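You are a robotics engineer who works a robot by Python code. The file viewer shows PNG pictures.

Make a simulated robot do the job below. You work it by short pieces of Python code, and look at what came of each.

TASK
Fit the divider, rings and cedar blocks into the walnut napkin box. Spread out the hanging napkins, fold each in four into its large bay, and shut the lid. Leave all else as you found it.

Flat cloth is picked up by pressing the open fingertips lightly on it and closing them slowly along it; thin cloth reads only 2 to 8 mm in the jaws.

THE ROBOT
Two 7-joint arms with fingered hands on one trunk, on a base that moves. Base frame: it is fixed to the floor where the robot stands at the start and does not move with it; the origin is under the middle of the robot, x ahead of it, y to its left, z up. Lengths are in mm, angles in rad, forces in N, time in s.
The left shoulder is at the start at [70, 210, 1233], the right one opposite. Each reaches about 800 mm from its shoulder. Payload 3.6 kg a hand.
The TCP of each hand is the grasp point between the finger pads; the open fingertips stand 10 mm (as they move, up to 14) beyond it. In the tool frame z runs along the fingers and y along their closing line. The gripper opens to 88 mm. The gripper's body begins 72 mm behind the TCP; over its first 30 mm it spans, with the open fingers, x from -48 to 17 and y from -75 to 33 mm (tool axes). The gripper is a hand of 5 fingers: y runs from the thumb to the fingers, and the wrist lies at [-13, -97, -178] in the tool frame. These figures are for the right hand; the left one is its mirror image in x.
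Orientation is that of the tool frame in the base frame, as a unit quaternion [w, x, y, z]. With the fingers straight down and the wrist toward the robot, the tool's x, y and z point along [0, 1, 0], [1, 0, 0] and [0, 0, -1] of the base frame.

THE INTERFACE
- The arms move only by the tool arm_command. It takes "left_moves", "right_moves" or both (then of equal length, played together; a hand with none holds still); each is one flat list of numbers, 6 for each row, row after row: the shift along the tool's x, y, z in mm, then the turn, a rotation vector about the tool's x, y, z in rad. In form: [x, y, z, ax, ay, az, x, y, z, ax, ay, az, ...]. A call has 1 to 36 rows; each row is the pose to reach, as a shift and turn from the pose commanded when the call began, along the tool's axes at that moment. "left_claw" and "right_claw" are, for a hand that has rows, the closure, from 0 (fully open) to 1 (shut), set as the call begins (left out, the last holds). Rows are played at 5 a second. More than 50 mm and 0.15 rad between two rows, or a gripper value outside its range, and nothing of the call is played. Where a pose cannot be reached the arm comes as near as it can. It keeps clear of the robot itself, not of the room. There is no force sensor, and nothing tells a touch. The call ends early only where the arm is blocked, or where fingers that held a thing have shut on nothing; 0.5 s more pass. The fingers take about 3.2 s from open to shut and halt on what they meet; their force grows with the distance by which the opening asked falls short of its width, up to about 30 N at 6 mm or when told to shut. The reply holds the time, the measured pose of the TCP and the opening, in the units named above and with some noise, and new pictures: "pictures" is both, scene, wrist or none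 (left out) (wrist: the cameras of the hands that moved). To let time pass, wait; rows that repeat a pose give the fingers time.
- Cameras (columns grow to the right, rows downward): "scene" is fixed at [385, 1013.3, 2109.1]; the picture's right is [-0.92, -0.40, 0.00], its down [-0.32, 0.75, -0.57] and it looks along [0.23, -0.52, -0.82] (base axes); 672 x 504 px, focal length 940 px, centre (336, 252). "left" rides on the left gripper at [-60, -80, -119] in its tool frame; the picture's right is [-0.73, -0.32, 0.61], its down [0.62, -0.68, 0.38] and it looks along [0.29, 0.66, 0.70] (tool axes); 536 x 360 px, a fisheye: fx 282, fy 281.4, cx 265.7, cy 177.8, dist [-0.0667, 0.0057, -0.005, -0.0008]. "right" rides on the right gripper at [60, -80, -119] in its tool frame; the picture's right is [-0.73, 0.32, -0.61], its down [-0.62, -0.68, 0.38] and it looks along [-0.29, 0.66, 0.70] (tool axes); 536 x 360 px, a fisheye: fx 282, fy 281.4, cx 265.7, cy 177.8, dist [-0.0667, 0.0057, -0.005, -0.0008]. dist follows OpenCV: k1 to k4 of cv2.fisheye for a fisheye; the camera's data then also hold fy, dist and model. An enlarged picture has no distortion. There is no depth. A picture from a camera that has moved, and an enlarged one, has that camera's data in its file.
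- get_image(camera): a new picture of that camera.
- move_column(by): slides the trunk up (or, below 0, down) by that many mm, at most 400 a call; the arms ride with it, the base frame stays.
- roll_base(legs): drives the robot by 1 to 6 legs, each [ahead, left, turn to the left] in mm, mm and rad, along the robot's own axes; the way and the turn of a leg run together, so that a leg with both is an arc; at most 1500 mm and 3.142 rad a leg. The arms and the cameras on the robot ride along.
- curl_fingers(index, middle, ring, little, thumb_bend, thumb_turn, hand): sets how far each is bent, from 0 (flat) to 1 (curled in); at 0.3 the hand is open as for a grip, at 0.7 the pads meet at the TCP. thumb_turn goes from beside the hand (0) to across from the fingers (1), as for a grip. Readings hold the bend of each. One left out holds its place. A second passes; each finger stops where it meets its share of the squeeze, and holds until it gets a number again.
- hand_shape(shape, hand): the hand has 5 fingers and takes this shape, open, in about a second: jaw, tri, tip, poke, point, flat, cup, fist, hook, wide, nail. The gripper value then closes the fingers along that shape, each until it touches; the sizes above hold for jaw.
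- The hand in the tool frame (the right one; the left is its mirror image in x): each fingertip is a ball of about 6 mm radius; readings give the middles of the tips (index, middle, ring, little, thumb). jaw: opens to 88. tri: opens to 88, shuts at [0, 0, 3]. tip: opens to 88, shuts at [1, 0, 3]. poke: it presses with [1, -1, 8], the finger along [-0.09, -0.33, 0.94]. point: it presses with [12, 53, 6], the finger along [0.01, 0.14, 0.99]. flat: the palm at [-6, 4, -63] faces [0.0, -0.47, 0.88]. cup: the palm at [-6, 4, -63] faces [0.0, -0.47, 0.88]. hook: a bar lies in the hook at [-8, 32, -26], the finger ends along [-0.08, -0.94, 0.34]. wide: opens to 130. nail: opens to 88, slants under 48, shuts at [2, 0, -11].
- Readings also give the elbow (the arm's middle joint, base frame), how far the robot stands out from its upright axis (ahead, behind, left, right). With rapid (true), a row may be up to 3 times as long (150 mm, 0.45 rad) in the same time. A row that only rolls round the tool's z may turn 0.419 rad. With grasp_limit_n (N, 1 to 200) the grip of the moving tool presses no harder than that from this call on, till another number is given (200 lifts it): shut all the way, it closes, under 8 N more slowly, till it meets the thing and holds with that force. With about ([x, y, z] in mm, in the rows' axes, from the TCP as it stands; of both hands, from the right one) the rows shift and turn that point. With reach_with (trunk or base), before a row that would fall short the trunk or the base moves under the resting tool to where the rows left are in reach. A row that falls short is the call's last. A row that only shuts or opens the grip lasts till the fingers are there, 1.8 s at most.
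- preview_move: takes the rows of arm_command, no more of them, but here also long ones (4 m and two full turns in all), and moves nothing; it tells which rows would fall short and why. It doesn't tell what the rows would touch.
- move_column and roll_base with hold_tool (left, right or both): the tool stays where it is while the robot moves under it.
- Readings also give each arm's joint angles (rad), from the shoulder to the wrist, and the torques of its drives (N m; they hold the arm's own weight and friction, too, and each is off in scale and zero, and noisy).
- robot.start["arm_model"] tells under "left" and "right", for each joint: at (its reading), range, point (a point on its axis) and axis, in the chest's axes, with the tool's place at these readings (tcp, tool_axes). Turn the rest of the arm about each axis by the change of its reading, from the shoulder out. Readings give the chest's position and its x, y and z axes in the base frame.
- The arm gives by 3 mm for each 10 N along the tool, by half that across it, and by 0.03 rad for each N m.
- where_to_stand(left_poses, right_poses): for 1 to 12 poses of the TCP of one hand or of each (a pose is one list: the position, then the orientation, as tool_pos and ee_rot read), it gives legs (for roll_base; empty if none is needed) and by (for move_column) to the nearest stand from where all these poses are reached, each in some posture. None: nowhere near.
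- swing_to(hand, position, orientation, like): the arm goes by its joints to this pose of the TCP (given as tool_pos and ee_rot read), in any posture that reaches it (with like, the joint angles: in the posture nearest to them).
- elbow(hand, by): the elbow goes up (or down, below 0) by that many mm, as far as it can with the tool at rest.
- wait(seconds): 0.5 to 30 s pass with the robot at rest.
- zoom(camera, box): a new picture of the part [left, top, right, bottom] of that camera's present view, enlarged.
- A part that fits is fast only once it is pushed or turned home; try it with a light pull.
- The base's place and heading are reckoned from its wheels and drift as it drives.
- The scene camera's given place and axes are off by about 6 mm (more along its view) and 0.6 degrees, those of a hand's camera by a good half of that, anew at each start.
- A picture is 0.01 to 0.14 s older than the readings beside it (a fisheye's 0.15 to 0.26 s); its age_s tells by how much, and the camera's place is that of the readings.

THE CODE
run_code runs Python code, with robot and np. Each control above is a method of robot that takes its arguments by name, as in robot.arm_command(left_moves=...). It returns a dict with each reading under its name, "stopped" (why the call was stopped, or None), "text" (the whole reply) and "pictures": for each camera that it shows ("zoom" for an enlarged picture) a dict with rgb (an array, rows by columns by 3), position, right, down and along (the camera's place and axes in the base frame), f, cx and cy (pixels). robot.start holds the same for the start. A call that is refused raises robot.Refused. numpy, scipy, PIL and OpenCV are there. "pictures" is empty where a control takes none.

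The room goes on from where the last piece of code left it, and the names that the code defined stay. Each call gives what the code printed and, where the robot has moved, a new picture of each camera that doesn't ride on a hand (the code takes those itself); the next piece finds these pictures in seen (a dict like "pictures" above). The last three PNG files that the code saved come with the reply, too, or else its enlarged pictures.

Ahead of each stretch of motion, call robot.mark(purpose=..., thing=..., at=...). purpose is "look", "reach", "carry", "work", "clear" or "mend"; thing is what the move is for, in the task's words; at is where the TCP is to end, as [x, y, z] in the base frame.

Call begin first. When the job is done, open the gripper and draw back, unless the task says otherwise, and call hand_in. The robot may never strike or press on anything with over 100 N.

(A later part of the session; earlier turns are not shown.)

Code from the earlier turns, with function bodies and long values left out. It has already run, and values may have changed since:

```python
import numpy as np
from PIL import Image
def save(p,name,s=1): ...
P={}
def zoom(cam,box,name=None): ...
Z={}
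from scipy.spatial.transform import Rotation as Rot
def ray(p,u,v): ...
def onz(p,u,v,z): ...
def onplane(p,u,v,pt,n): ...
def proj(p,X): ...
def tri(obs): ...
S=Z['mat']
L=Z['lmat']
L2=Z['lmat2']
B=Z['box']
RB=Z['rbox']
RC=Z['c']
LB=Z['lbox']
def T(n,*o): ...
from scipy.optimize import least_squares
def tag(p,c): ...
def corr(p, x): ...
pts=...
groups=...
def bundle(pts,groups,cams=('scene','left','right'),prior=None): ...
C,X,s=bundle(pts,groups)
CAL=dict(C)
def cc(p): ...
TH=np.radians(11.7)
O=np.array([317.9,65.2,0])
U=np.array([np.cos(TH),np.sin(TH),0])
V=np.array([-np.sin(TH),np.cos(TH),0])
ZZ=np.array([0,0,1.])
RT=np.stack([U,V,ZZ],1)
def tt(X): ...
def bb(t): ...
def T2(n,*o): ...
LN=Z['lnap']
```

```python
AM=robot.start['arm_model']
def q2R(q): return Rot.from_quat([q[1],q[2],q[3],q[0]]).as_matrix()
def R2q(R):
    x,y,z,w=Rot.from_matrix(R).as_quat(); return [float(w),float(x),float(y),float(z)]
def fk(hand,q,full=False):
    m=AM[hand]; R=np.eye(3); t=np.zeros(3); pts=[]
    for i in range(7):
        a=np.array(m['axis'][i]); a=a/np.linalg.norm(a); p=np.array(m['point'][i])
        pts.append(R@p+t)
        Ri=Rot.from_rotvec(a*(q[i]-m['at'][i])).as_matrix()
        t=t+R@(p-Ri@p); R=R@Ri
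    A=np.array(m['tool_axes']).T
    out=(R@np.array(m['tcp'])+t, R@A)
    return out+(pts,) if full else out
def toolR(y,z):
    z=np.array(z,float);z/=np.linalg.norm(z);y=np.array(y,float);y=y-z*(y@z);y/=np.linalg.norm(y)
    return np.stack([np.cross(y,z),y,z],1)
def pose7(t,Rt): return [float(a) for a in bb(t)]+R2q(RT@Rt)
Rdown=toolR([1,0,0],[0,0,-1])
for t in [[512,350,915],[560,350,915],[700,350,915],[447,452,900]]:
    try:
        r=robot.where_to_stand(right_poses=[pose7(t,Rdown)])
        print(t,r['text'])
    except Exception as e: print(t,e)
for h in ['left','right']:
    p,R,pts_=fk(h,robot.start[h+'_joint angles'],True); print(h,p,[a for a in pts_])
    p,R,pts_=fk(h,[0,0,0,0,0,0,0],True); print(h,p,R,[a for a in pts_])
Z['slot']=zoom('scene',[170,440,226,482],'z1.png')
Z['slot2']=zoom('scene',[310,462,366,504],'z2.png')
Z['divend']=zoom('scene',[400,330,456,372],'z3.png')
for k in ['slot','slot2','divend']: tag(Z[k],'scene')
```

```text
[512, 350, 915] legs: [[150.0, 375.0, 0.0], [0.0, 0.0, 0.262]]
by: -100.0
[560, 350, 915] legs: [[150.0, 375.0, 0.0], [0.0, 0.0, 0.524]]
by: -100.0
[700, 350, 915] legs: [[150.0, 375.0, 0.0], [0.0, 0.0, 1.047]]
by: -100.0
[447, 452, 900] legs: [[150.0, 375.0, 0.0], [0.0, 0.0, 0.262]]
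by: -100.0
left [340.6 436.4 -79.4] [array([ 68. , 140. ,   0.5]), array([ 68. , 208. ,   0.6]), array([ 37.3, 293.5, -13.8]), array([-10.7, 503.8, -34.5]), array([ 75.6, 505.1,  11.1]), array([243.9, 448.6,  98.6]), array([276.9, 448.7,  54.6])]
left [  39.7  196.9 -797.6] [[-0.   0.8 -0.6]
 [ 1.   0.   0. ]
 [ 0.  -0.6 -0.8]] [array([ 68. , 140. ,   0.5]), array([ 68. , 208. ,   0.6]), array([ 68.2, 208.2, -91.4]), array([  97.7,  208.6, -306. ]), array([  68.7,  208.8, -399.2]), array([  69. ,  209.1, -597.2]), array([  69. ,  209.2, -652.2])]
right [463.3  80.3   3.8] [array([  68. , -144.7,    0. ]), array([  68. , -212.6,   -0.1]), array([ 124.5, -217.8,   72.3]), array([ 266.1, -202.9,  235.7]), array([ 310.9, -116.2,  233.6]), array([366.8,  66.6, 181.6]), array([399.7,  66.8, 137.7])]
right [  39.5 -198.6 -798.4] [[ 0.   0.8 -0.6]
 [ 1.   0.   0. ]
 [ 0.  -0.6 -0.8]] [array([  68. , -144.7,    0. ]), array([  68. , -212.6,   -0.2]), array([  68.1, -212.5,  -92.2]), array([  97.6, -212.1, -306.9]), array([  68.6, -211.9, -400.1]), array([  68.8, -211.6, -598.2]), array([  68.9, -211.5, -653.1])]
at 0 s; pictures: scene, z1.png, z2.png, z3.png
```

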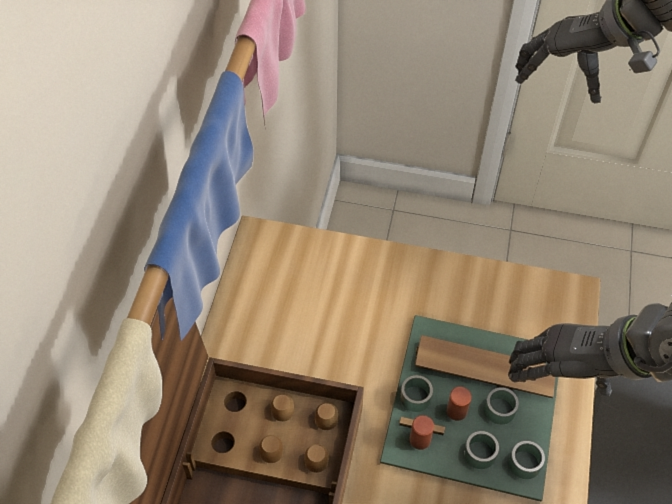

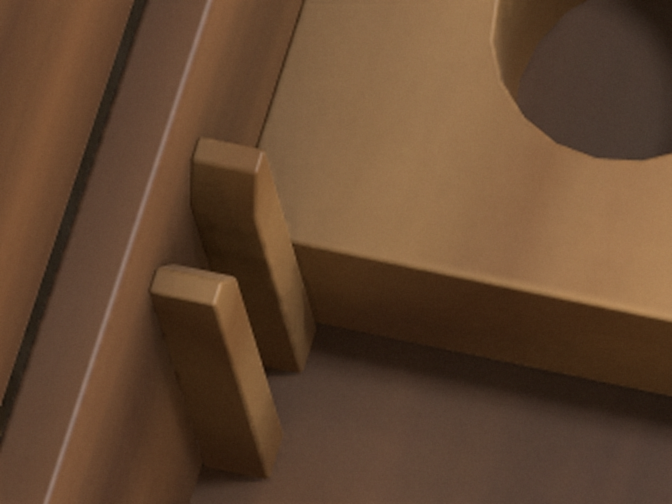

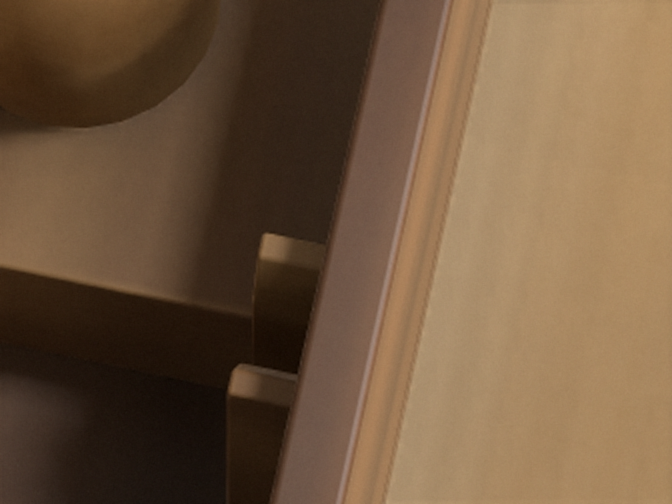

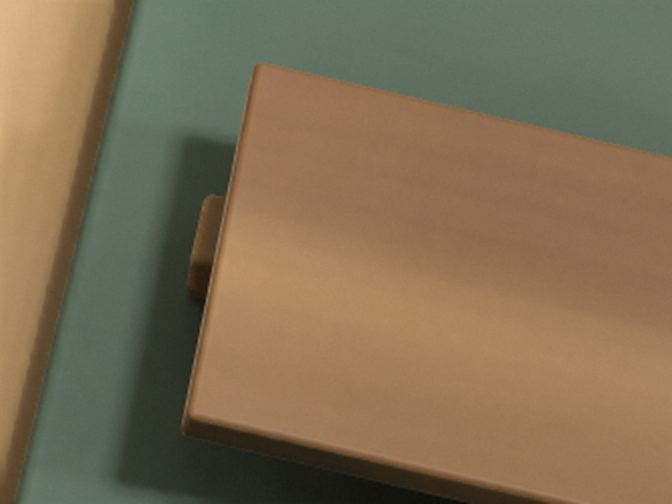

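```python
sl=cc(Z['slot']); sl2=cc(Z['slot2'])
for zf in [852,854,856]:
    b2=tt(onz(sl,268,478,zf)); b1=tt(onz(sl,301,373,zf)); b3=tt(onz(sl,203,467,zf)); b4=tt(onz(sl,283,430,zf)); b5=tt(onz(sl,316,326,zf))
    top=tt(onplane(sl,217,305,bb(b2),V)); ch=tt(onplane(sl,253,220,bb(b1),V))
    print(zf,'cleat2 bot',b2,b3,b4,'cleat1 bot',b1,b5,'top',top,'chamfer',ch)
    zt=top[2]
    print('   tops',[tt(onz(sl,u,v,zt)) for u,v in [(201,139),(261,148),(254,174),(193,163),(160,265),(226,276),(217,305),(152,293)]])
    print('   near',[tt(onz(sl2,u,v,zt)) for u,v in [(265,234),(258,261),(239,365),(231,393)]])
print('insert edge',tt(onz(sl,295,245,879)),tt(onz(sl,671,318,879)),tt(onz(sl2,2,269,879)))
de=cc(Z['divend'])
a=tt(onz(de,187,414,873.4)); print(a, tt(onplane(de,184,434,bb(a),V)))
print('stick',tt(onz(de,205,196,865)),tt(onz(de,191,261,865)),tt(onz(de,189,295,854)))
for v in [-200,-100,0,100,200,300,400,500,600,700,800]:
    try:
        Rf=toolR([0,0,-1],[1,0,0])
        r=robot.where_to_stand(right_poses=[pose7([700,v-150,1200],toolR([0,1,0],[1,0,0]))],left_poses=[pose7([700,v+150,1200],toolR([0,-1,0],[1,0,0]))])
        lg=r['legs']; print(v,lg,r['by'], None if not lg else tt([lg[0][0],lg[0][1],0]))
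    except Exception as e: print(v,e)
```

```text
852 cleat2 bot [544.3 467.3 852. ] [552.1 467.6 852. ] [544.3 461.3 852. ] cleat1 bot [544.3 454.2 852. ] [544.2 448.2 852. ] top [544.  467.3 903.7] chamfer [544.6 454.2 896.9]
   tops [array([551.7, 448.6, 903.7]), array([544.7, 448.2, 903.7]), array([544.5, 451.4, 903.7]), array([551.7, 451.6, 903.7]), array([551.7, 464.1, 903.7]), array([544.1, 463.8, 903.7]), array([544. , 467.3, 903.7]), array([551.6, 467.5, 903.7])]
   near [array([348.8, 449.1, 903.7]), array([348.9, 452.3, 903.7]), array([348.5, 464.5, 903.7]), array([348.7, 467.8, 903.7])]
854 cleat2 bot [543.8 468.  854. ] [551.6 468.3 854. ] [543.8 462.1 854. ] cleat1 bot [543.8 454.9 854. ] [543.8 449.  854. ] top [543.6 468.  905.6] chamfer [544.2 454.9 898.9]
   tops [array([551.2, 449.3, 905.6]), array([544.2, 449. , 905.6]), array([544.1, 452.1, 905.6]), array([551.2, 452.3, 905.6]), array([551.3, 464.8, 905.6]), array([543.6, 464.5, 905.6]), array([543.6, 468. , 905.6]), array([551.1, 468.2, 905.6])]
   near [array([348.7, 449.8, 905.6]), array([348.8, 453. , 905.6]), array([348.4, 465.2, 905.6]), array([348.6, 468.5, 905.6])]
856 cleat2 bot [543.4 468.7 856. ] [551.1 469.  856. ] [543.4 462.8 856. ] cleat1 bot [543.3 455.6 856. ] [543.3 449.7 856. ] top [543.1 468.7 907.5] chamfer [543.7 455.6 900.8]
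   tops [array([550.7, 450.1, 907.5]), array([543.8, 449.7, 907.5]), array([543.6, 452.9, 907.5]), array([550.8, 453. , 907.5]), array([550.8, 465.5, 907.5]), array([543.1, 465.2, 907.5]), array([543.1, 468.7, 907.5]), array([550.7, 468.9, 907.5])]
   near [array([348.5, 450.5, 907.5]), array([348.7, 453.8, 907.5]), array([348.2, 465.9, 907.5]), array([348.4, 469.2, 907.5])]
insert edge [543.3 449.3 879. ] [498.5 448.8 879. ] [379.1 449.8 879. ]
[267.3 233.9 873.4] [267.2 233.9 868.2]
stick [270.  198.1 865. ] [270.3 207.7 865. ] [269.9 206.3 854. ]
-200 [[450.0, -225.0, 0.0]] 0.0 [  70.5 -311.     0. ]
-100 [[450.0, -225.0, 0.0]] 0.0 [  70.5 -311.     0. ]
0 [[525.0, -150.0, 0.0]] 0.0 [ 159.2 -252.7    0. ]
100 [[525.0, -150.0, 0.0]] 0.0 [ 159.2 -252.7    0. ]
200 [[600.0, -150.0, 0.0], [0.0, 0.0, 0.262]] 0.0 [ 232.6 -267.9    0. ]
300 [[150.0, 375.0, 0.0], [0.0, 0.0, 0.262]] 0.0 [-101.6  337.4    0. ]
400 None None None
500 [[375.0, 1050.0, 0.0]] 0.0 [255.6 952.8   0. ]
600 [[375.0, 1050.0, 0.0]] 0.0 [255.6 952.8   0. ]
700 [[300.0, 1050.0, 0.0]] 0.0 [182.2 968.    0. ]
800 [[225.0, 1050.0, 0.0]] 0.0 [108.7 983.2   0. ]
at 0 s; pictures: scene
```

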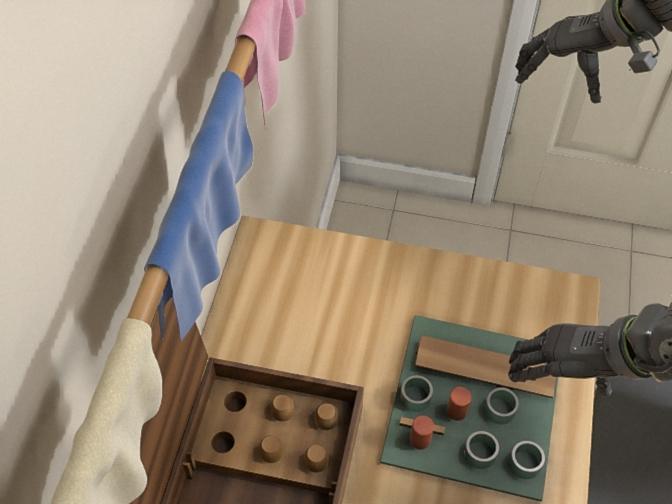

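```python
RNG=np.array(AM['left']['range'])
def jac(hand,q):
    m=AM[hand]; R=np.eye(3); t=np.zeros(3); ps=[];ax=[]
    for i in range(7):
        a=np.array(m['axis'][i]); a=a/np.linalg.norm(a); p=np.array(m['point'][i])
        ps.append(R@p+t); ax.append(R@a)
        th=q[i]-m['at'][i]; K=np.array([[0,-a[2],a[1]],[a[2],0,-a[0]],[-a[1],a[0],0]]); Ri=np.eye(3)+np.sin(th)*K+(1-np.cos(th))*K@K
        t=t+R@(p-Ri@p); R=R@Ri
    pe=R@np.array(m['tcp'])+t; Re=R@np.array(m['tool_axes']).T
    ps=np.array(ps);ax=np.array(ax)
    J=np.vstack([np.cross(ax,pe-ps).T/300,ax.T])
    return pe,Re,J,ps
MID=RNG.mean(1); HALF=(RNG[:,1]-RNG[:,0])/2
def ik(hand,p,R,q0,it=120,null=0.15):
    q=np.array(q0,float)
    for k in range(it):
        pe,Re,J,ps=jac(hand,q)
        e=np.r_[(p-pe)/300,Rot.from_matrix(R@Re.T).as_rotvec()]
        Jp=J.T@np.linalg.inv(J@J.T+1e-3*np.eye(6))
        s=(q-MID)/HALF
        g=-(s**5+0.05*s)/HALF
        dq=Jp@e+(null*(np.eye(7)-Jp@J)@g if k<it-15 else 0)
        n=np.abs(dq).max()
        if n>0.3: dq*=0.3/n
        q=np.clip(q+dq,RNG[:,0],RNG[:,1])
    pe,Re,J,ps=jac(hand,q)
    err=np.linalg.norm(p-pe)+300*np.linalg.norm(Rot.from_matrix(R@Re.T).as_rotvec())
    return q,err,float(np.min(np.minimum(q-RNG[:,0],RNG[:,1]-q))),ps[3]
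def Rz(a): return Rot.from_rotvec([0,0,np.radians(a)]).as_matrix()
def Ru(a): return Rot.from_rotvec([np.radians(a),0,0]).as_matrix()
def Rv(a): return Rot.from_rotvec([0,np.radians(a),0]).as_matrix()
def chk(name,hand,t,Rt,stand,q0=None):
    u,v,h,zc=stand
    Rb=Rz(h); p=Rb.T@(np.array(t,float)-[u,v,zc]); R=Rb.T@Rt
    best=None
    for s in ([q0] if q0 is not None else [[0.3,0.6,0,1.5,0,0,0],[0.5,0.8,0.8,1.5,1.0,-0.5,0],[0.5,0.8,-0.8,1.5,-1.0,0.5,0],[0.5,0.8,0.8,1.5,-1.0,0.5,0],[0.5,0.8,-0.8,1.5,1.0,-0.5,0]]):
        r=ik(hand,p,R,s)
        sc=-r[1]+r[2]
        if best is None or sc>best[0]: best=(sc,r)
    q,err,m,el=best[1]
    print(f'{name:14s}{hand:6s} err {err:5.1f} margin {m:.2f} q',np.round(q,2).tolist(),'elbow',np.round(el+[0,0,zc]).tolist())
    return q
Rr=toolR([0,1,0],[0,0,-1]); Rl=toolR([0,-1,0],[0,0,-1])
for stand in [(-150,350,0,1233),(-150,350,0,1300),(-120,350,0,1233)]:
    print(stand)
    chk('div pick','right',[168,211,867],Rr,stand)
    chk('hand give','right',[230,350,1050],Ru(50)@Rr,stand)
    chk('hand take','left',[300,360,1060],Ru(-40)@Rl,stand)
    chk('div insert','left',[470,458,900],Rl,stand)
    chk('div above','left',[470,458,980],Rl,stand)
    chk('ring4 pick','right',[91,349,878],Rz(45)@Rdown,stand)
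    chk('peg3','right',[442,415,905],Rz(45)@Rdown,stand)
    chk('hole2','right',[512,415,905],Rz(45)@Rdown,stand)
    chk('hole2','right',[512,415,905],Rz(20)@Rdown,stand)
    chk('hole2','left',[512,415,905],Rz(-20)@Rdown,stand)
```

```text
(-150, 350, 0, 1233)
div pick      right  err   0.0 margin 0.32 q [0.68, 1.11, -1.26, 2.2, 1.36, -0.84, -0.67] elbow [176.0, -475.0, 1113.0]
hand give     right  err   0.0 margin 0.44 q [0.41, 0.7, -0.64, 2.07, 2.01, -0.81, -1.06] elbow [189.0, -395.0, 1016.0]
hand take     left   err   0.0 margin 0.67 q [1.51, 0.85, -1.82, 1.85, -0.11, 0.54, 1.43] elbow [290.0, 421.0, 1214.0]
div insert    left   err   0.0 margin 0.28 q [1.34, 0.3, -1.69, 0.64, -0.88, 1.13, 1.67] elbow [360.0, 273.0, 1161.0]
div above     left   err   0.0 margin 0.27 q [1.52, 0.4, -1.78, 0.84, -0.81, 1.15, 1.8] elbow [361.0, 300.0, 1213.0]
ring4 pick    right  err   0.3 margin 0.00 q [0.74, 0.6, -1.73, 2.48, 0.09, -1.41, 1.07] elbow [247.0, -363.0, 1032.0]
peg3          right  err   0.0 margin 0.59 q [1.3, 0.19, -1.65, 1.19, 1.15, -0.74, 0.37] elbow [363.0, -242.0, 1150.0]
hole2         right  err   0.0 margin 0.31 q [1.19, -0.09, -1.2, 0.57, 1.17, -0.82, -0.23] elbow [354.0, -159.0, 1130.0]
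hole2         right  err   0.0 margin 0.35 q [1.25, -0.05, -1.49, 0.75, 0.91, -0.84, 0.63] elbow [358.0, -168.0, 1139.0]
hole2         left   err   0.0 margin 0.62 q [1.27, 0.36, -1.56, 1.12, 1.01, -0.8, 0.6] elbow [353.0, 289.0, 1148.0]
(-150, 350, 0, 1300)
div pick      right  err   0.0 margin 0.49 q [0.59, 1.03, -1.32, 2.02, -1.83, 0.74, 2.36] elbow [176.0, -460.0, 1152.0]
hand give     right  err   0.0 margin 0.58 q [0.72, 0.87, -1.22, 1.94, -0.52, 0.56, 1.43] elbow [220.0, -429.0, 1141.0]
hand take     left   err   0.0 margin 0.76 q [1.28, 0.82, -1.72, 1.75, -0.19, 0.57, 1.34] elbow [288.0, 412.0, 1232.0]
div insert    left   err   8.4 margin 0.18 q [1.12, 0.14, -1.13, 0.33, 1.75, -1.23, -1.62] elbow [350.0, 225.0, 1179.0]
div above     left   err   0.0 margin 0.28 q [1.36, 0.33, -1.7, 0.69, -0.87, 1.13, 1.7] elbow [361.0, 279.0, 1236.0]
ring4 pick    right  err   0.0 margin 0.22 q [-0.08, 0.52, -1.06, 2.29, -0.06, -1.19, 0.4] elbow [61.0, -343.0, 1021.0]
peg3          right  err   0.0 margin 0.53 q [1.14, 0.12, -1.6, 1.02, 1.08, -0.66, 0.26] elbow [348.0, -222.0, 1172.0]
hole2         right  err  20.1 margin 0.00 q [1.16, -0.32, -1.17, 0.03, 1.42, -0.64, -0.66] elbow [332.0, -90.0, 1198.0]
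hole2         right  err   0.0 margin 0.17 q [1.13, -0.23, -1.39, 0.36, 0.89, -0.66, 0.42] elbow [335.0, -116.0, 1180.0]
hole2         left   err   0.0 margin 0.68 q [1.13, 0.27, -1.49, 0.93, 0.94, -0.69, 0.52] elbow [343.0, 263.0, 1174.0]
(-120, 350, 0, 1233)
div pick      right  err   0.0 margin 0.22 q [0.6, 1.16, -1.24, 2.29, -1.87, 0.82, 2.53] elbow [159.0, -482.0, 1115.0]
hand give     right  err   0.0 margin 0.33 q [0.35, 0.75, -0.64, 2.18, 1.98, -0.75, -1.03] elbow [171.0, -408.0, 1018.0]
hand take     left   err   0.0 margin 0.54 q [0.69, 0.75, -0.79, 1.97, 1.99, -0.85, -0.93] elbow [236.0, 403.0, 1064.0]
div insert    left   err   0.0 margin 0.39 q [1.34, 0.46, -1.69, 0.96, -0.96, 1.02, 1.81] elbow [347.0, 318.0, 1165.0]
div above     left   err   0.0 margin 0.35 q [1.53, 0.52, -1.77, 1.1, -0.89, 1.06, 1.92] elbow [348.0, 336.0, 1217.0]
ring4 pick    right  err   8.1 margin 0.00 q [-0.38, 0.32, -0.87, 2.51, -0.15, -1.4, 0.06] elbow [-24.0, -286.0, 948.0]
peg3          right  err   0.0 margin 0.63 q [1.29, 0.25, -1.66, 1.36, 1.03, -0.78, 0.52] elbow [360.0, -260.0, 1148.0]
hole2         right  err   0.0 margin 0.46 q [1.16, 0.06, -1.3, 0.91, 1.08, -0.86, 0.03] elbow [353.0, -203.0, 1116.0]
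hole2         right  err   0.0 margin 0.46 q [1.25, 0.06, -1.55, 1.01, 0.84, -0.91, 0.81] elbow [361.0, -201.0, 1137.0]
hole2         left   err   0.0 margin 0.57 q [1.26, 0.44, -1.57, 1.31, 0.91, -0.85, 0.74] elbow [344.0, 313.0, 1147.0]
at 0 s; pictures: none, as the robot has not moved
```

```python
from scipy.interpolate import PchipInterpolator
O0=O.copy(); RT0=RT.copy()
LAST={}
def rd(n=6):
    "average readings while standing"
    rs=[robot.get_image(camera='scene') for i in range(n)]
    return rs
r=robot.get_image(camera='right'); print([k for k in r.keys()])
Rr0=toolR([0,1,0],[0,0,-1])
stand=(-150,350,0,1233)
qr=chk('ready','right',[213,211,1000],Rr,stand,q0=[0.68,1.11,-1.26,2.2,1.36,-0.84,-0.67])
chk('pick','right',[213,211,868],Rr,stand,q0=qr)
chk('give','right',[290,330,1030],Ru(55)@Rr,stand,q0=qr)
ql=chk('ready','left',[205,450,1110],Ru(-35)@Rl,stand,q0=[0.69,0.75,-0.79,1.97,1.99,-0.85,-0.93])
chk('take','left',[205,340,1040],Ru(-35)@Rl,stand,q0=ql)
chk('ins','left',[411,458,895],Rl,stand,q0=ql)
chk('ins','left',[411,458,975],Rl,stand,q0=ql)
robot.mark(purpose='reach',thing='divider',at=[363,-139,1000])
r=robot.swing_to(hand='right',position=[363,-139,1000],orientation=R2q(Rr0),like=[float(a) for a in qr])
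print(r['text'])
p=robot.get_image(camera='right')['pictures']['right']; tag(p,'right'); P['r1']=p; save(p,'right.png',2)
```

```text
['stopped', 'text', 'taken', 'pictures']
ready         right  err   0.0 margin 0.27 q [1.24, 1.14, -1.4, 2.24, 1.73, -1.0, -0.59] elbow [214.0, -480.0, 1188.0]
pick          right  err   0.0 margin 0.47 q [0.9, 1.05, -1.43, 2.05, 1.51, -0.82, -0.75] elbow [210.0, -464.0, 1126.0]
give          right  err   0.0 margin 0.45 q [0.45, 0.59, -0.59, 1.77, 2.2, -0.97, -1.31] elbow [205.0, -371.0, 1007.0]
ready         left   err   0.0 margin 0.26 q [0.53, 1.11, -0.5, 2.25, 2.19, -0.93, -0.88] elbow [166.0, 477.0, 1120.0]
take          left   err   0.0 margin 0.30 q [0.68, 0.83, -0.93, 2.22, 1.74, -0.71, -0.68] elbow [223.0, 419.0, 1071.0]
ins           left   err   0.0 margin 0.35 q [1.19, 0.56, -1.43, 1.17, 1.9, -1.06, -1.17] elbow [325.0, 346.0, 1135.0]
ins           left   err   0.0 margin 0.31 q [1.38, 0.62, -1.52, 1.29, 2.0, -1.1, -1.06] elbow [330.0, 363.0, 1186.0]
time_s: 3.1
left_tool_pos: [344.4, 440.1, 1151.2]
left_ee_rot: [-0.001, 0.707, 0.708, -0.004]
left_gripper_width: 87.8
left_shape: jaw
left_bend: [0.3, 0.3, 0.3, 0.3, 0.3, 0.97]
left_fingertips: [[-4.9, 49.1, 1.9], [9.1, 50.3, 3.4], [23.5, 49.9, -0.1], [35.9, 47.6, -15.9], [-0.2, -50.3, 1.0]]
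left_joint angles: [-1.138, 1.192, 1.621, 2.232, 1.545, -1.41, 0.29]
left_joint torques: [2.91, 2.91, 7.28, -0.67, 0.02, 0.48, 0.03]
left_elbow: [-9.0, 506.0, 1198.0]
right_tool_pos: [363.3, -138.8, 1000.1]
right_ee_rot: [0.0, 0.003, 1.0, 0.0]
right_gripper_width: 87.8
right_shape: jaw
right_bend: [0.3, 0.3, 0.3, 0.3, 0.3, 0.97]
right_fingertips: [[4.7, 48.9, 1.7], [-8.0, 49.8, 3.1], [-23.1, 49.3, 0.1], [-35.8, 48.0, -15.6], [-0.2, -49.8, 0.7]]
right_joint angles: [1.197, 1.157, -1.351, 2.253, 1.717, -1.005, -0.586]
right_joint torques: [9.38, 3.16, 6.13, 1.38, 0.29, 0.31, 0.11]
right_elbow: [211.0, -480.0, 1185.0]
trunk travel left (down, up): [-769.0, 171.0]
robot x, y, heading: [1.3, -1.7, 0.001]
stands out: [430.0, 270.0, 560.0, 550.0]
chest position: [1.8, 0.7, 1233.2]
chest axes: [[1.0, -0.0001, -0.0014], [0.0001, 1.0, -0.0006], [0.0014, 0.0006, 1.0]]
at 3 s; pictures: scene, right.png
```

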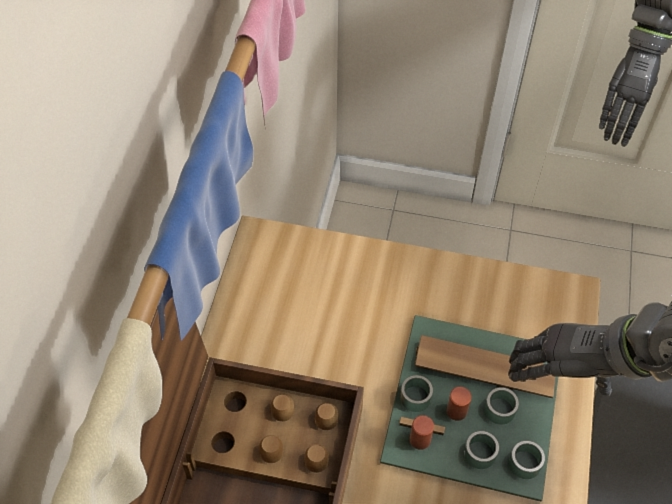

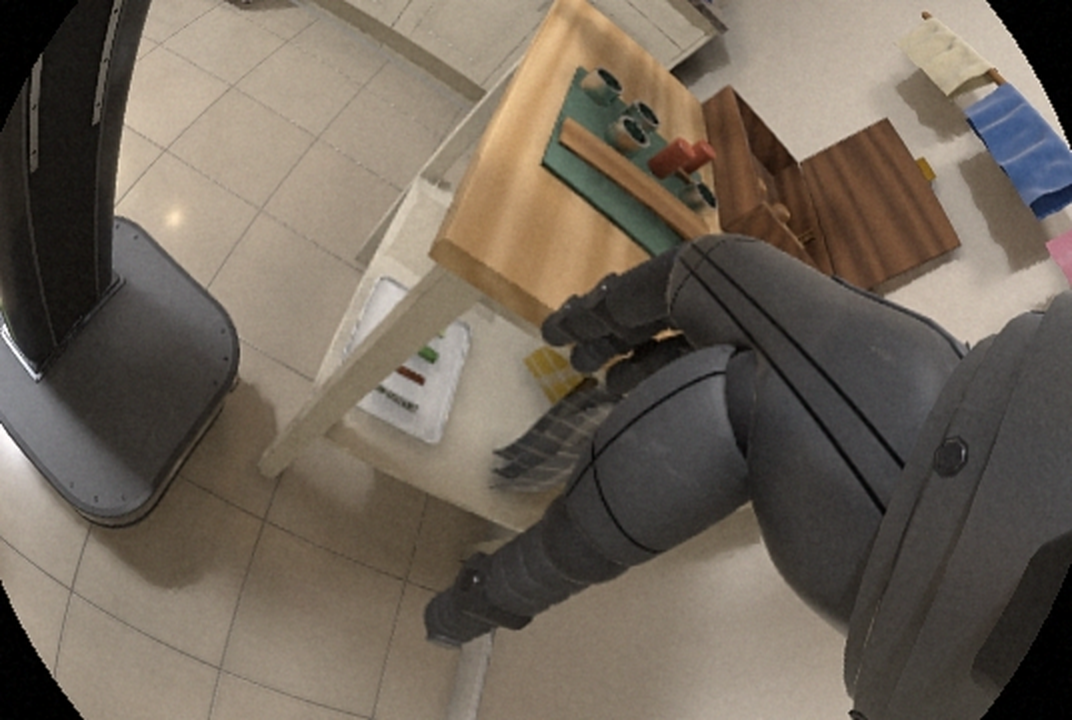

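```python
Z['under']=tag(zoom('right',[110,60,270,250],'z1.png'),'right')
Z['base']=tag(zoom('right',[10,90,150,280],'z2.png'),'right')
Z['rfar']=tag(zoom('right',[340,0,536,170],'z3.png'),'right')
```

```text
at 3 s; pictures: z1.png, z2.png, z3.png
```

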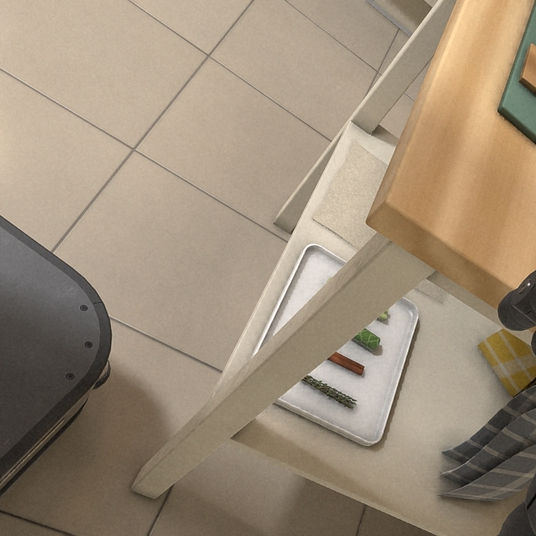

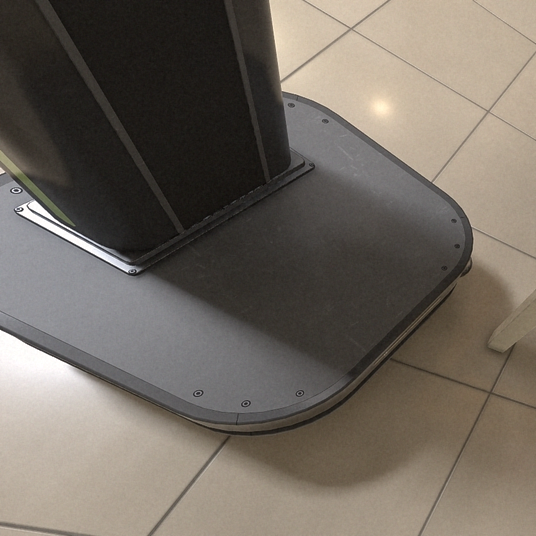

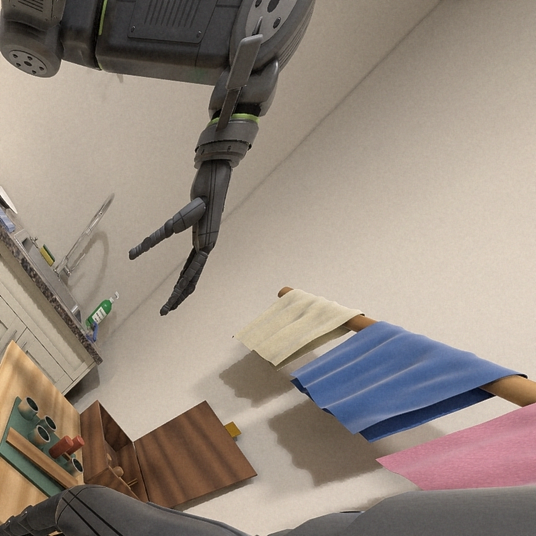

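```python
un=cc(Z['under']); ba=cc(Z['base'])
print('leg R foot',[tt(onz(un,u,v,0)) for u,v in [(131,488),(155,498)]])
print('leg L foot',[tt(onz(un,u,v,0)) for u,v in [(274,224),(291,234)]])
print('table corner',tt(onz(un,367,221,846)))
f=tt(onz(un,155,498,0)); f2=tt(onz(un,291,234,0))
print('shelf at R leg',tt(onplane(un,232,437,bb([0,f[1]+10,0]),V)),'shelf L corner',tt(onplane(un,352,121,bb([0,f2[1],0]),V)),tt(onplane(un,372,133,bb([0,f2[1],0]),V)))
for z in [200,250,300]: print('shelf front edge',z,tt(onz(un,352,121,z)),tt(onz(un,215,395,z)))
print('apron',tt(onplane(un,437,271,bb([0,f[1],0]),V)),tt(onplane(un,497,322,bb([0,f[1],0]),V)))
# base screws, seen also in the first pictures
for o in [((ba,246,403),(cc(RC),287,311)),((ba,300,393),(cc(RC),272,288)),((ba,457,246),(cc(RC),192,281)),((ba,454,220),(cc(RC),171,291))]:
    print(tri(list(o)))
for z in [150,200,250]:
    print(z,'base front',onz(ba,420,318,z),'side',onz(ba,100,370,z),'column',onz(ba,133,275,z),onz(ba,314,166,z))
```

```text
leg R foot [array([31.5, 28.1,  0. ]), array([69.7, 26.7,  0. ])]
leg L foot [array([ 38.6, 625. ,   0. ]), array([ 77.8, 625.4,   0. ])]
table corner [ -0.2 -24.5 846. ]
shelf at R leg [ 78.   36.7 325.5] shelf L corner [ 39.6 625.4 349.1] [ 77.6 625.4 353.2]
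shelf front edge 200 [ 60.8 801.6 200. ] [ 55.4 134.2 200. ]
shelf front edge 250 [ 53.7 742.5 250. ] [ 48.6 111.6 250. ]
shelf front edge 300 [ 46.6 683.4 300. ] [ 41.7  89.  300. ]
apron [ 75.6  26.7 787.7] [142.   26.7 775.5]
(array([ 141.4, -183.2,  128.2]), [15.3, 15.3])
(array([ 150. , -124.7, -101.7]), [15.3, 15.3])
(array([174.2, 158.9, 214.6]), [6.6, 6.6])
(array([144.5, 185.2, 239.8]), [3.4, 3.4])
150 base front [217.5  34.7 150. ] side [ -16.3 -219.5  150. ] column [ -92.4 -113.1  150. ] [-91.4 157.5 150. ]
200 base front [222.1  21.3 200. ] side [   0.4 -219.7  200. ] column [ -71.8 -118.8  200. ] [-70.7 137.8 200. ]
250 base front [226.7   8.  250. ] side [  17.1 -219.8  250. ] column [ -51.1 -124.5  250. ] [-50.1 118.1 250. ]
at 3 s; pictures: none, as the robot has not moved
```

```python
def basepose(r): return np.array(r['robot x, y, heading'],float)
def leg_to(r,u,v,h=0):
    x,y,th=basepose(r); g=bb([u,v,0]); dth=np.arctan2(RT[1,0],RT[0,0])+np.radians(h)-th
    c,s=np.cos(th),np.sin(th); d=np.array([[c,s],[-s,c]])@(g[:2]-[x,y])
    if abs(dth)>1e-3:
        Vm=np.array([[np.sin(dth),-(1-np.cos(dth))],[1-np.cos(dth),np.sin(dth)]])/dth; d=np.linalg.solve(Vm,d)
    return [float(d[0]),float(d[1]),float(dth)]
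lg=leg_to(r,-280,348); print(lg)
robot.mark(purpose='reach',thing='divider',at=[float(a) for a in bb([213,211,1000])])
r=robot.roll_base(legs=[lg]); print(r['text'])
print(tt([*basepose(r)[:2],0]),np.degrees(basepose(r)[2]))
for c in ['left','right']:
    p=robot.get_image(camera=c)['pictures'][c]; tag(p,c); P[c+'2']=p; save(p,c+'.png',2)
```

```text
[7.948059924009465, 352.5334220320039, 0.20320352248333656]
time_s: 6.3
left_tool_pos: [220.2, 857.5, 1151.4]
left_ee_rot: [0.0, 0.63, 0.777, -0.003]
left_gripper_width: 87.8
left_shape: jaw
left_bend: [0.3, 0.3, 0.3, 0.3, 0.3, 0.97]
left_fingertips: [[-4.9, 49.1, 1.9], [9.1, 50.3, 3.4], [23.5, 49.9, -0.1], [35.9, 47.6, -15.9], [-0.2, -50.3, 1.0]]
left_joint angles: [-1.138, 1.192, 1.621, 2.232, 1.545, -1.41, 0.29]
left_joint torques: [2.64, 3.43, 7.21, -0.81, -0.03, 0.53, 0.05]
left_elbow: [-139.0, 850.0, 1198.0]
right_tool_pos: [357.2, 294.8, 1000.2]
right_ee_rot: [0.0, -0.1, 0.995, 0.001]
right_gripper_width: 87.8
right_shape: jaw
right_bend: [0.3, 0.3, 0.3, 0.3, 0.3, 0.97]
right_fingertips: [[4.7, 48.9, 1.7], [-8.0, 49.8, 3.1], [-23.1, 49.3, 0.1], [-35.8, 48.0, -15.6], [-0.2, -49.8, 0.7]]
right_joint angles: [1.197, 1.157, -1.351, 2.253, 1.717, -1.005, -0.586]
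right_joint torques: [8.27, 2.79, 6.08, 0.83, 0.3, 0.3, 0.07]
right_elbow: [278.0, -70.0, 1185.0]
trunk travel left (down, up): [-769.0, 171.0]
robot x, y, heading: [-24.9, 356.3, 0.208]
stands out: [430.0, 270.0, 560.0, 550.0]
chest position: [-25.1, 357.2, 1233.2]
chest axes: [[0.9788, 0.2048, -0.0013], [-0.2048, 0.9788, -0.0002], [0.0012, 0.0004, 1.0]]
[-276.6  354.6    0. ] 11.917522138721123
at 6 s; pictures: scene, left.png, right.png
```

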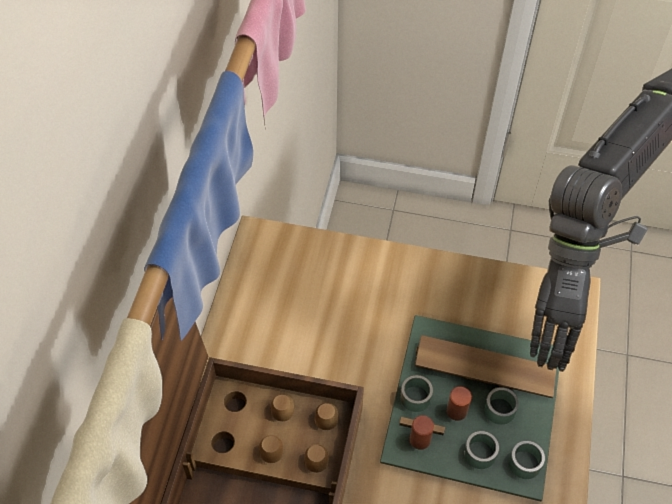

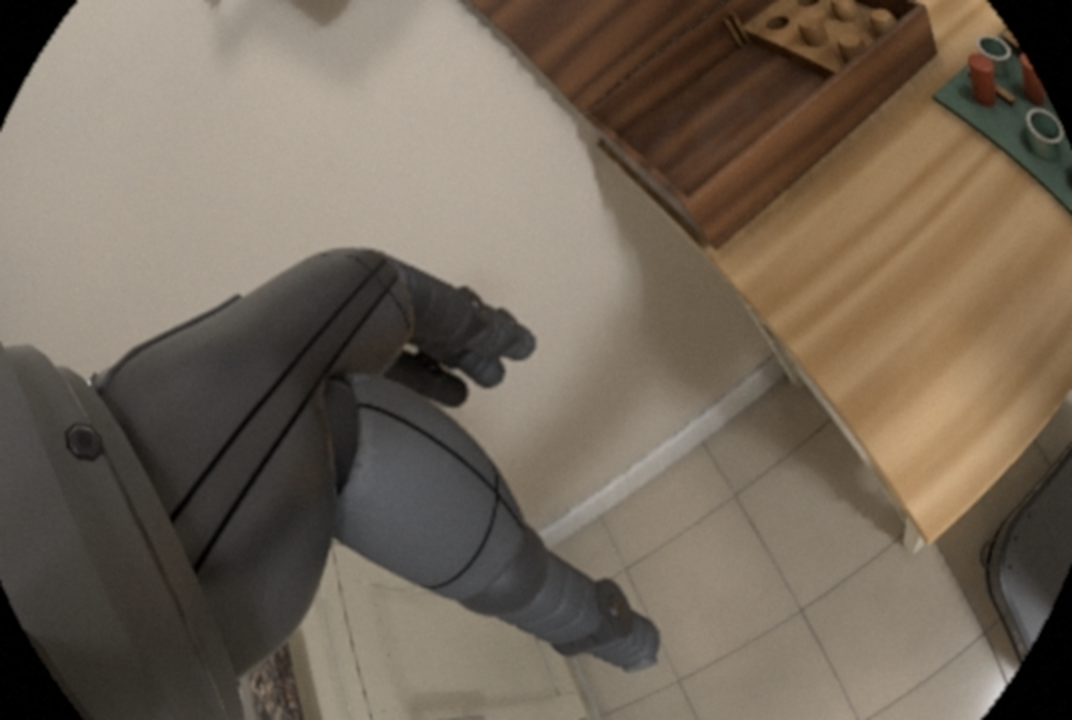

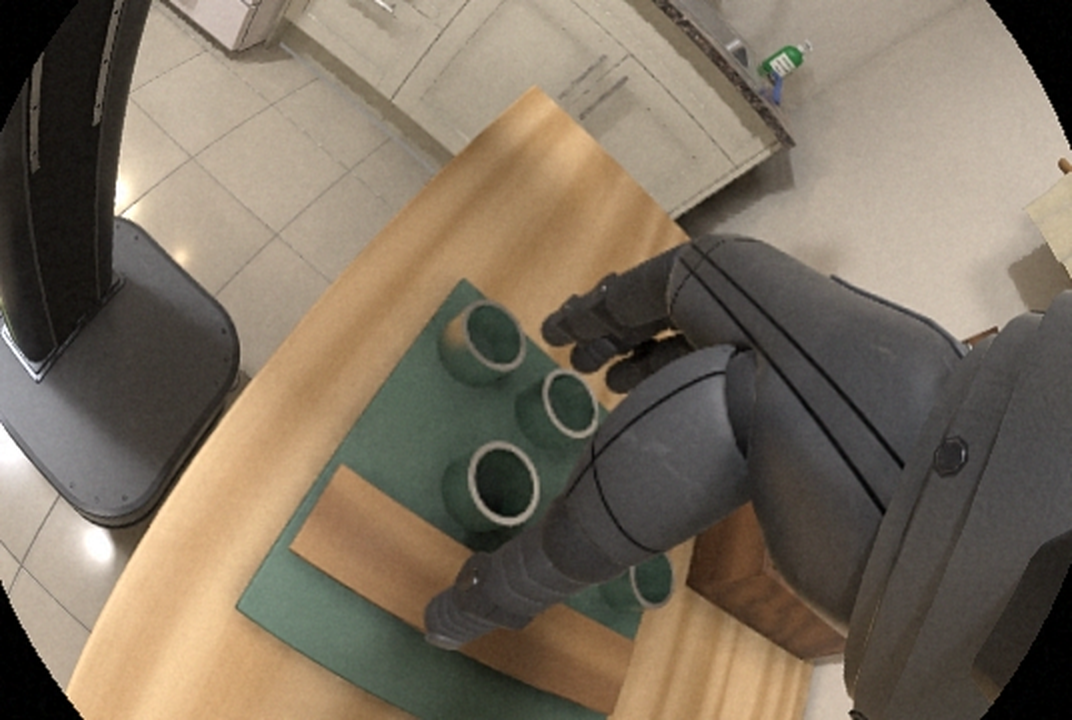

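```python
pr=cc(P['right2']); pl=cc(P['left2'])
print('NL',tt(onz(pr,267.5,43,846)),tt(onz(pl,464,271,846)))
print('mat NL',tt(onz(pr,231.5,139,854)),'mat NR',tt(onz(pr,118,303,854)),'mat FL',tt(onz(pl,467,48.5,854)))
print('counter',tt(onz(pr,205,66,0)),tt(onz(pr,345,118,0)),tt(onz(pl,290,335,0)))
ok=np.linalg.norm(tt(onz(pr,231.5,139,854))[:2]-[63,395])<15
if ok:
    lg=leg_to(r,-150,350); lg[2]=0.0; print(lg)
    r=robot.roll_base(legs=[lg]); print(r['text'])
    print(tt([*basepose(r)[:2],0]),np.degrees(basepose(r)[2]))
    for c in ['left','right']:
        p=robot.get_image(camera=c)['pictures'][c]; tag(p,c); P[c+'3']=p; save(p,c+'.png',2)
```

```text
NL [ 10.  695.2 846. ] [  0.4 700.2 846. ]
mat NL [ 70.7 392.7 854. ] mat NR [ 61.6 145.7 854. ] mat FL [290.5 388.1 854. ]
counter [-219.5 1587.     0. ] [ 980.8 2485.6    0. ] [ 220.1 1517.     0. ]
[126.63737596612131, -4.807644255737261, 0.0]
time_s: 8.1
left_tool_pos: [347.0, 879.7, 1150.4]
left_ee_rot: [-0.001, 0.63, 0.777, -0.005]
left_gripper_width: 87.8
left_shape: jaw
left_bend: [0.3, 0.3, 0.3, 0.3, 0.3, 0.97]
left_fingertips: [[-4.9, 49.1, 1.9], [9.1, 50.3, 3.4], [23.5, 49.9, -0.1], [35.9, 47.6, -15.9], [-0.2, -50.3, 1.0]]
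left_joint angles: [-1.138, 1.194, 1.621, 2.232, 1.545, -1.41, 0.29]
left_joint torques: [3.51, 2.69, 7.59, -0.6, 0.06, 0.43, 0.01]
left_elbow: [-14.0, 871.0, 1199.0]
right_tool_pos: [484.3, 317.2, 999.4]
right_ee_rot: [-0.002, -0.102, 0.995, 0.0]
right_gripper_width: 87.8
right_shape: jaw
right_bend: [0.3, 0.3, 0.3, 0.3, 0.3, 0.97]
right_fingertips: [[4.7, 48.9, 1.7], [-8.0, 49.8, 3.1], [-23.1, 49.3, 0.1], [-35.8, 48.0, -15.6], [-0.2, -49.8, 0.7]]
right_joint angles: [1.197, 1.157, -1.351, 2.251, 1.719, -1.007, -0.586]
right_joint torques: [8.85, 2.98, 6.07, 1.28, 0.24, 0.34, 0.12]
right_elbow: [405.0, -48.0, 1185.0]
trunk travel left (down, up): [-769.0, 171.0]
robot x, y, heading: [98.8, 378.0, 0.21]
stands out: [430.0, 270.0, 570.0, 540.0]
chest position: [102.1, 379.1, 1233.2]
chest axes: [[0.9785, 0.2063, -0.003], [-0.2063, 0.9785, -0.0006], [0.0028, 0.0012, 1.0]]
[-151.1  350.7    0. ] 12.032113697747288
at 8 s; pictures: scene, left.png, right.png
```

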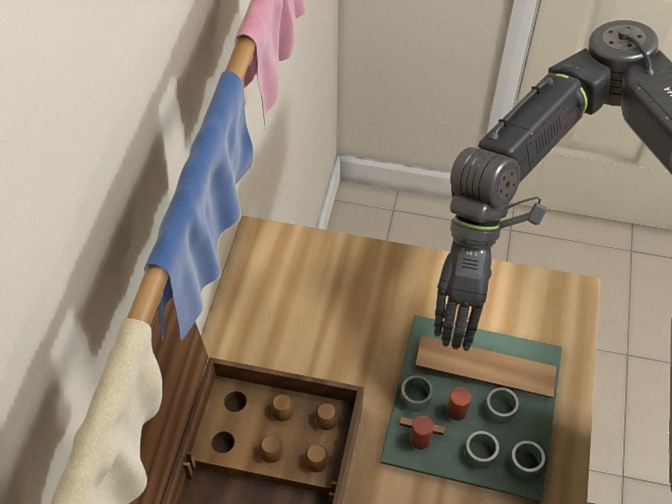

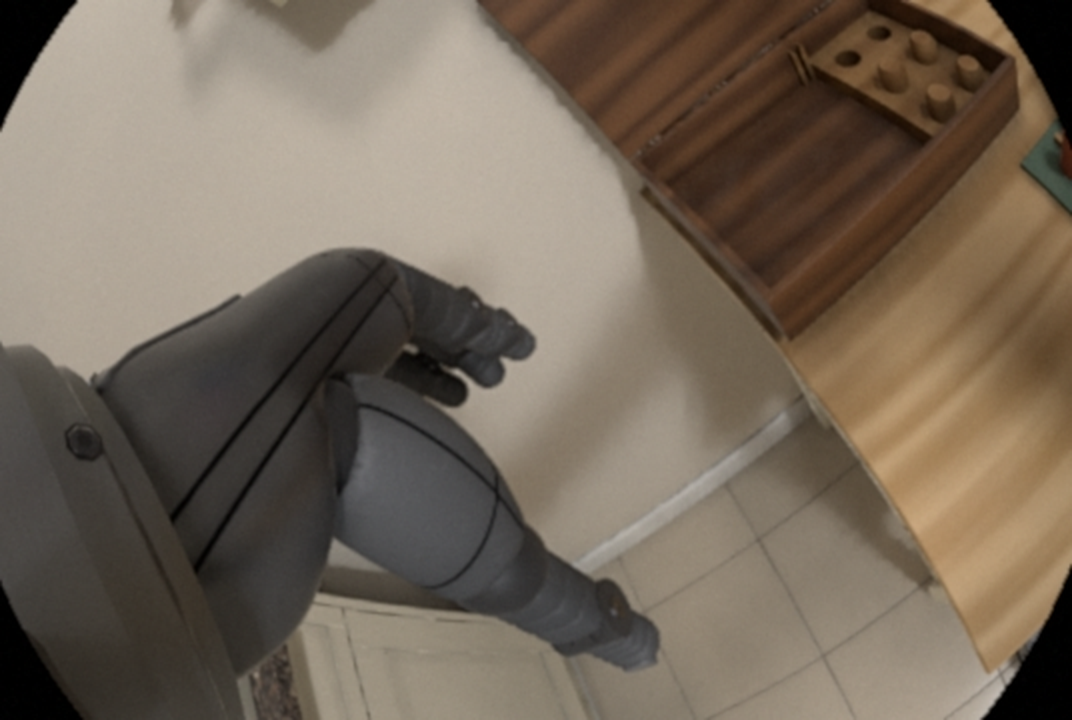

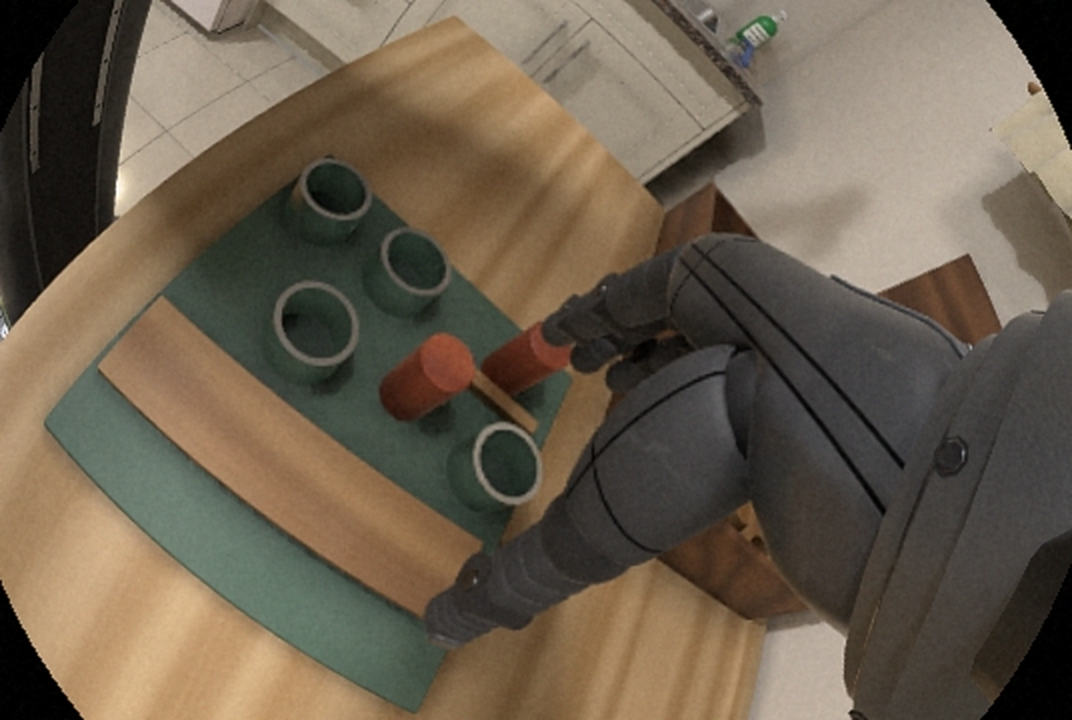

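```python
from PIL import ImageDraw
R3=r
for i in range(3):
    g=robot.get_image(camera='right'); print(g['taken'],g['pictures']['right']['position'],np.round(g['pictures']['right']['along'],4).tolist())
Z['r3a']=tag(zoom('right',[120,65,290,265],'z1.png'),'right')
Z['r3f']=tag(zoom('right',[200,130,340,335]),'right')
Z['s3h']=tag(zoom('scene',[400,280,512,364]),'scene')
def tips(r,h):
    R=q2R(r[h+'_ee_rot']); return np.array(r[h+'_tool_pos'])+np.array(r[h+'_fingertips'])@R.T
def overlay(p,pts3,name,rad=6,s=1,lines=None):
    im=Image.fromarray(np.asarray(p['rgb']).astype(np.uint8))
    if s!=1: im=im.resize((int(im.width*s),int(im.height*s)),Image.LANCZOS)
    d=ImageDraw.Draw(im)
    for Xp in pts3:
        u,v=(proj(p,Xp)[0]+0.5)*s-0.5; rr=rad*p['f']*s/np.linalg.norm(np.array(Xp)-p['position']) if rad else 2
        d.ellipse([u-rr,v-rr,u+rr,v+rr],outline=(255,0,0)); d.point([u,v],fill=(255,255,0))
    for ln in (lines or []):
        q=(proj(p,ln)+0.5)*s-0.5; d.line([tuple(a) for a in q],fill=(0,255,255))
    im.save(name)
overlay(Z['r3f'],tips(R3,'right'),'z2.png')
overlay(cc(Z['s3h']),tips(R3,'right'),'z3.png')
```

```text
[ 442.5  227.1 1117.5] [0.1508, 0.7013, -0.6966]
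 [ 442.5  227.1 1117.5] [0.1508, 0.7013, -0.6966]
 [ 442.5  227.1 1117.5] [0.1508, 0.7013, -0.6966]
at 8 s; pictures: z1.png, z2.png, z3.png
```

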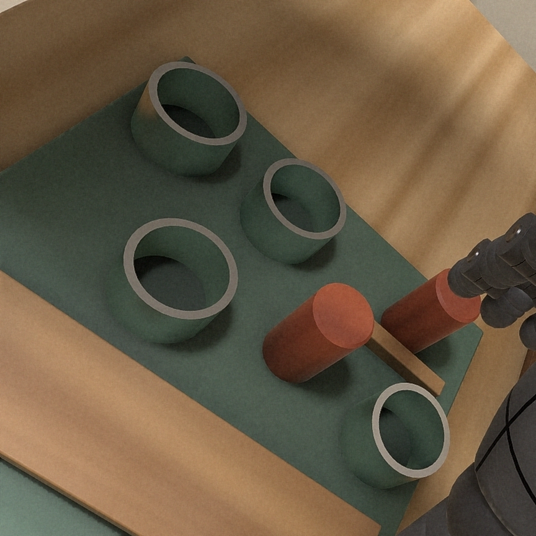

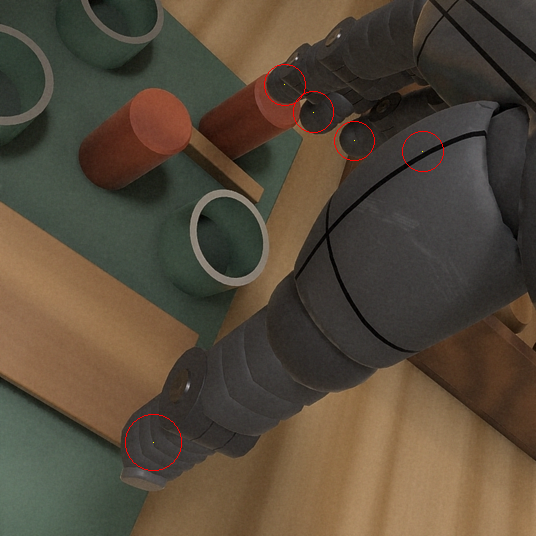

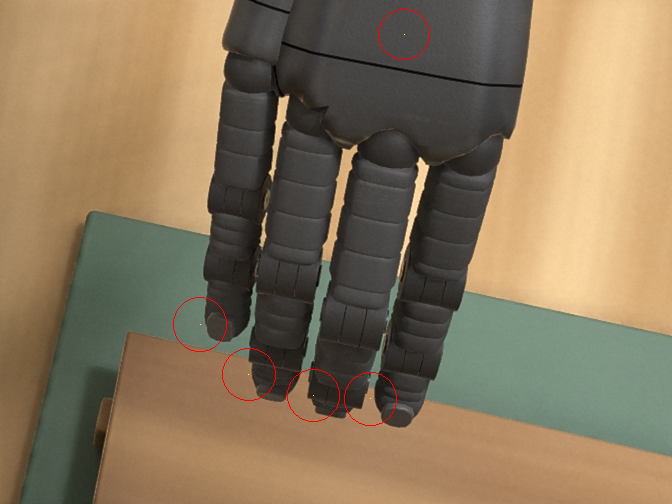

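```python
Z['l3a']=tag(zoom('left',[385,0,515,90],'z1.png'),'left')
Z['l3b']=tag(zoom('left',[300,50,430,185],'z2.png'),'left')
Z['r3b']=tag(zoom('right',[15,135,105,225],'z3.png'),'right')
```

```text
at 8 s; pictures: z1.png, z2.png, z3.png
```

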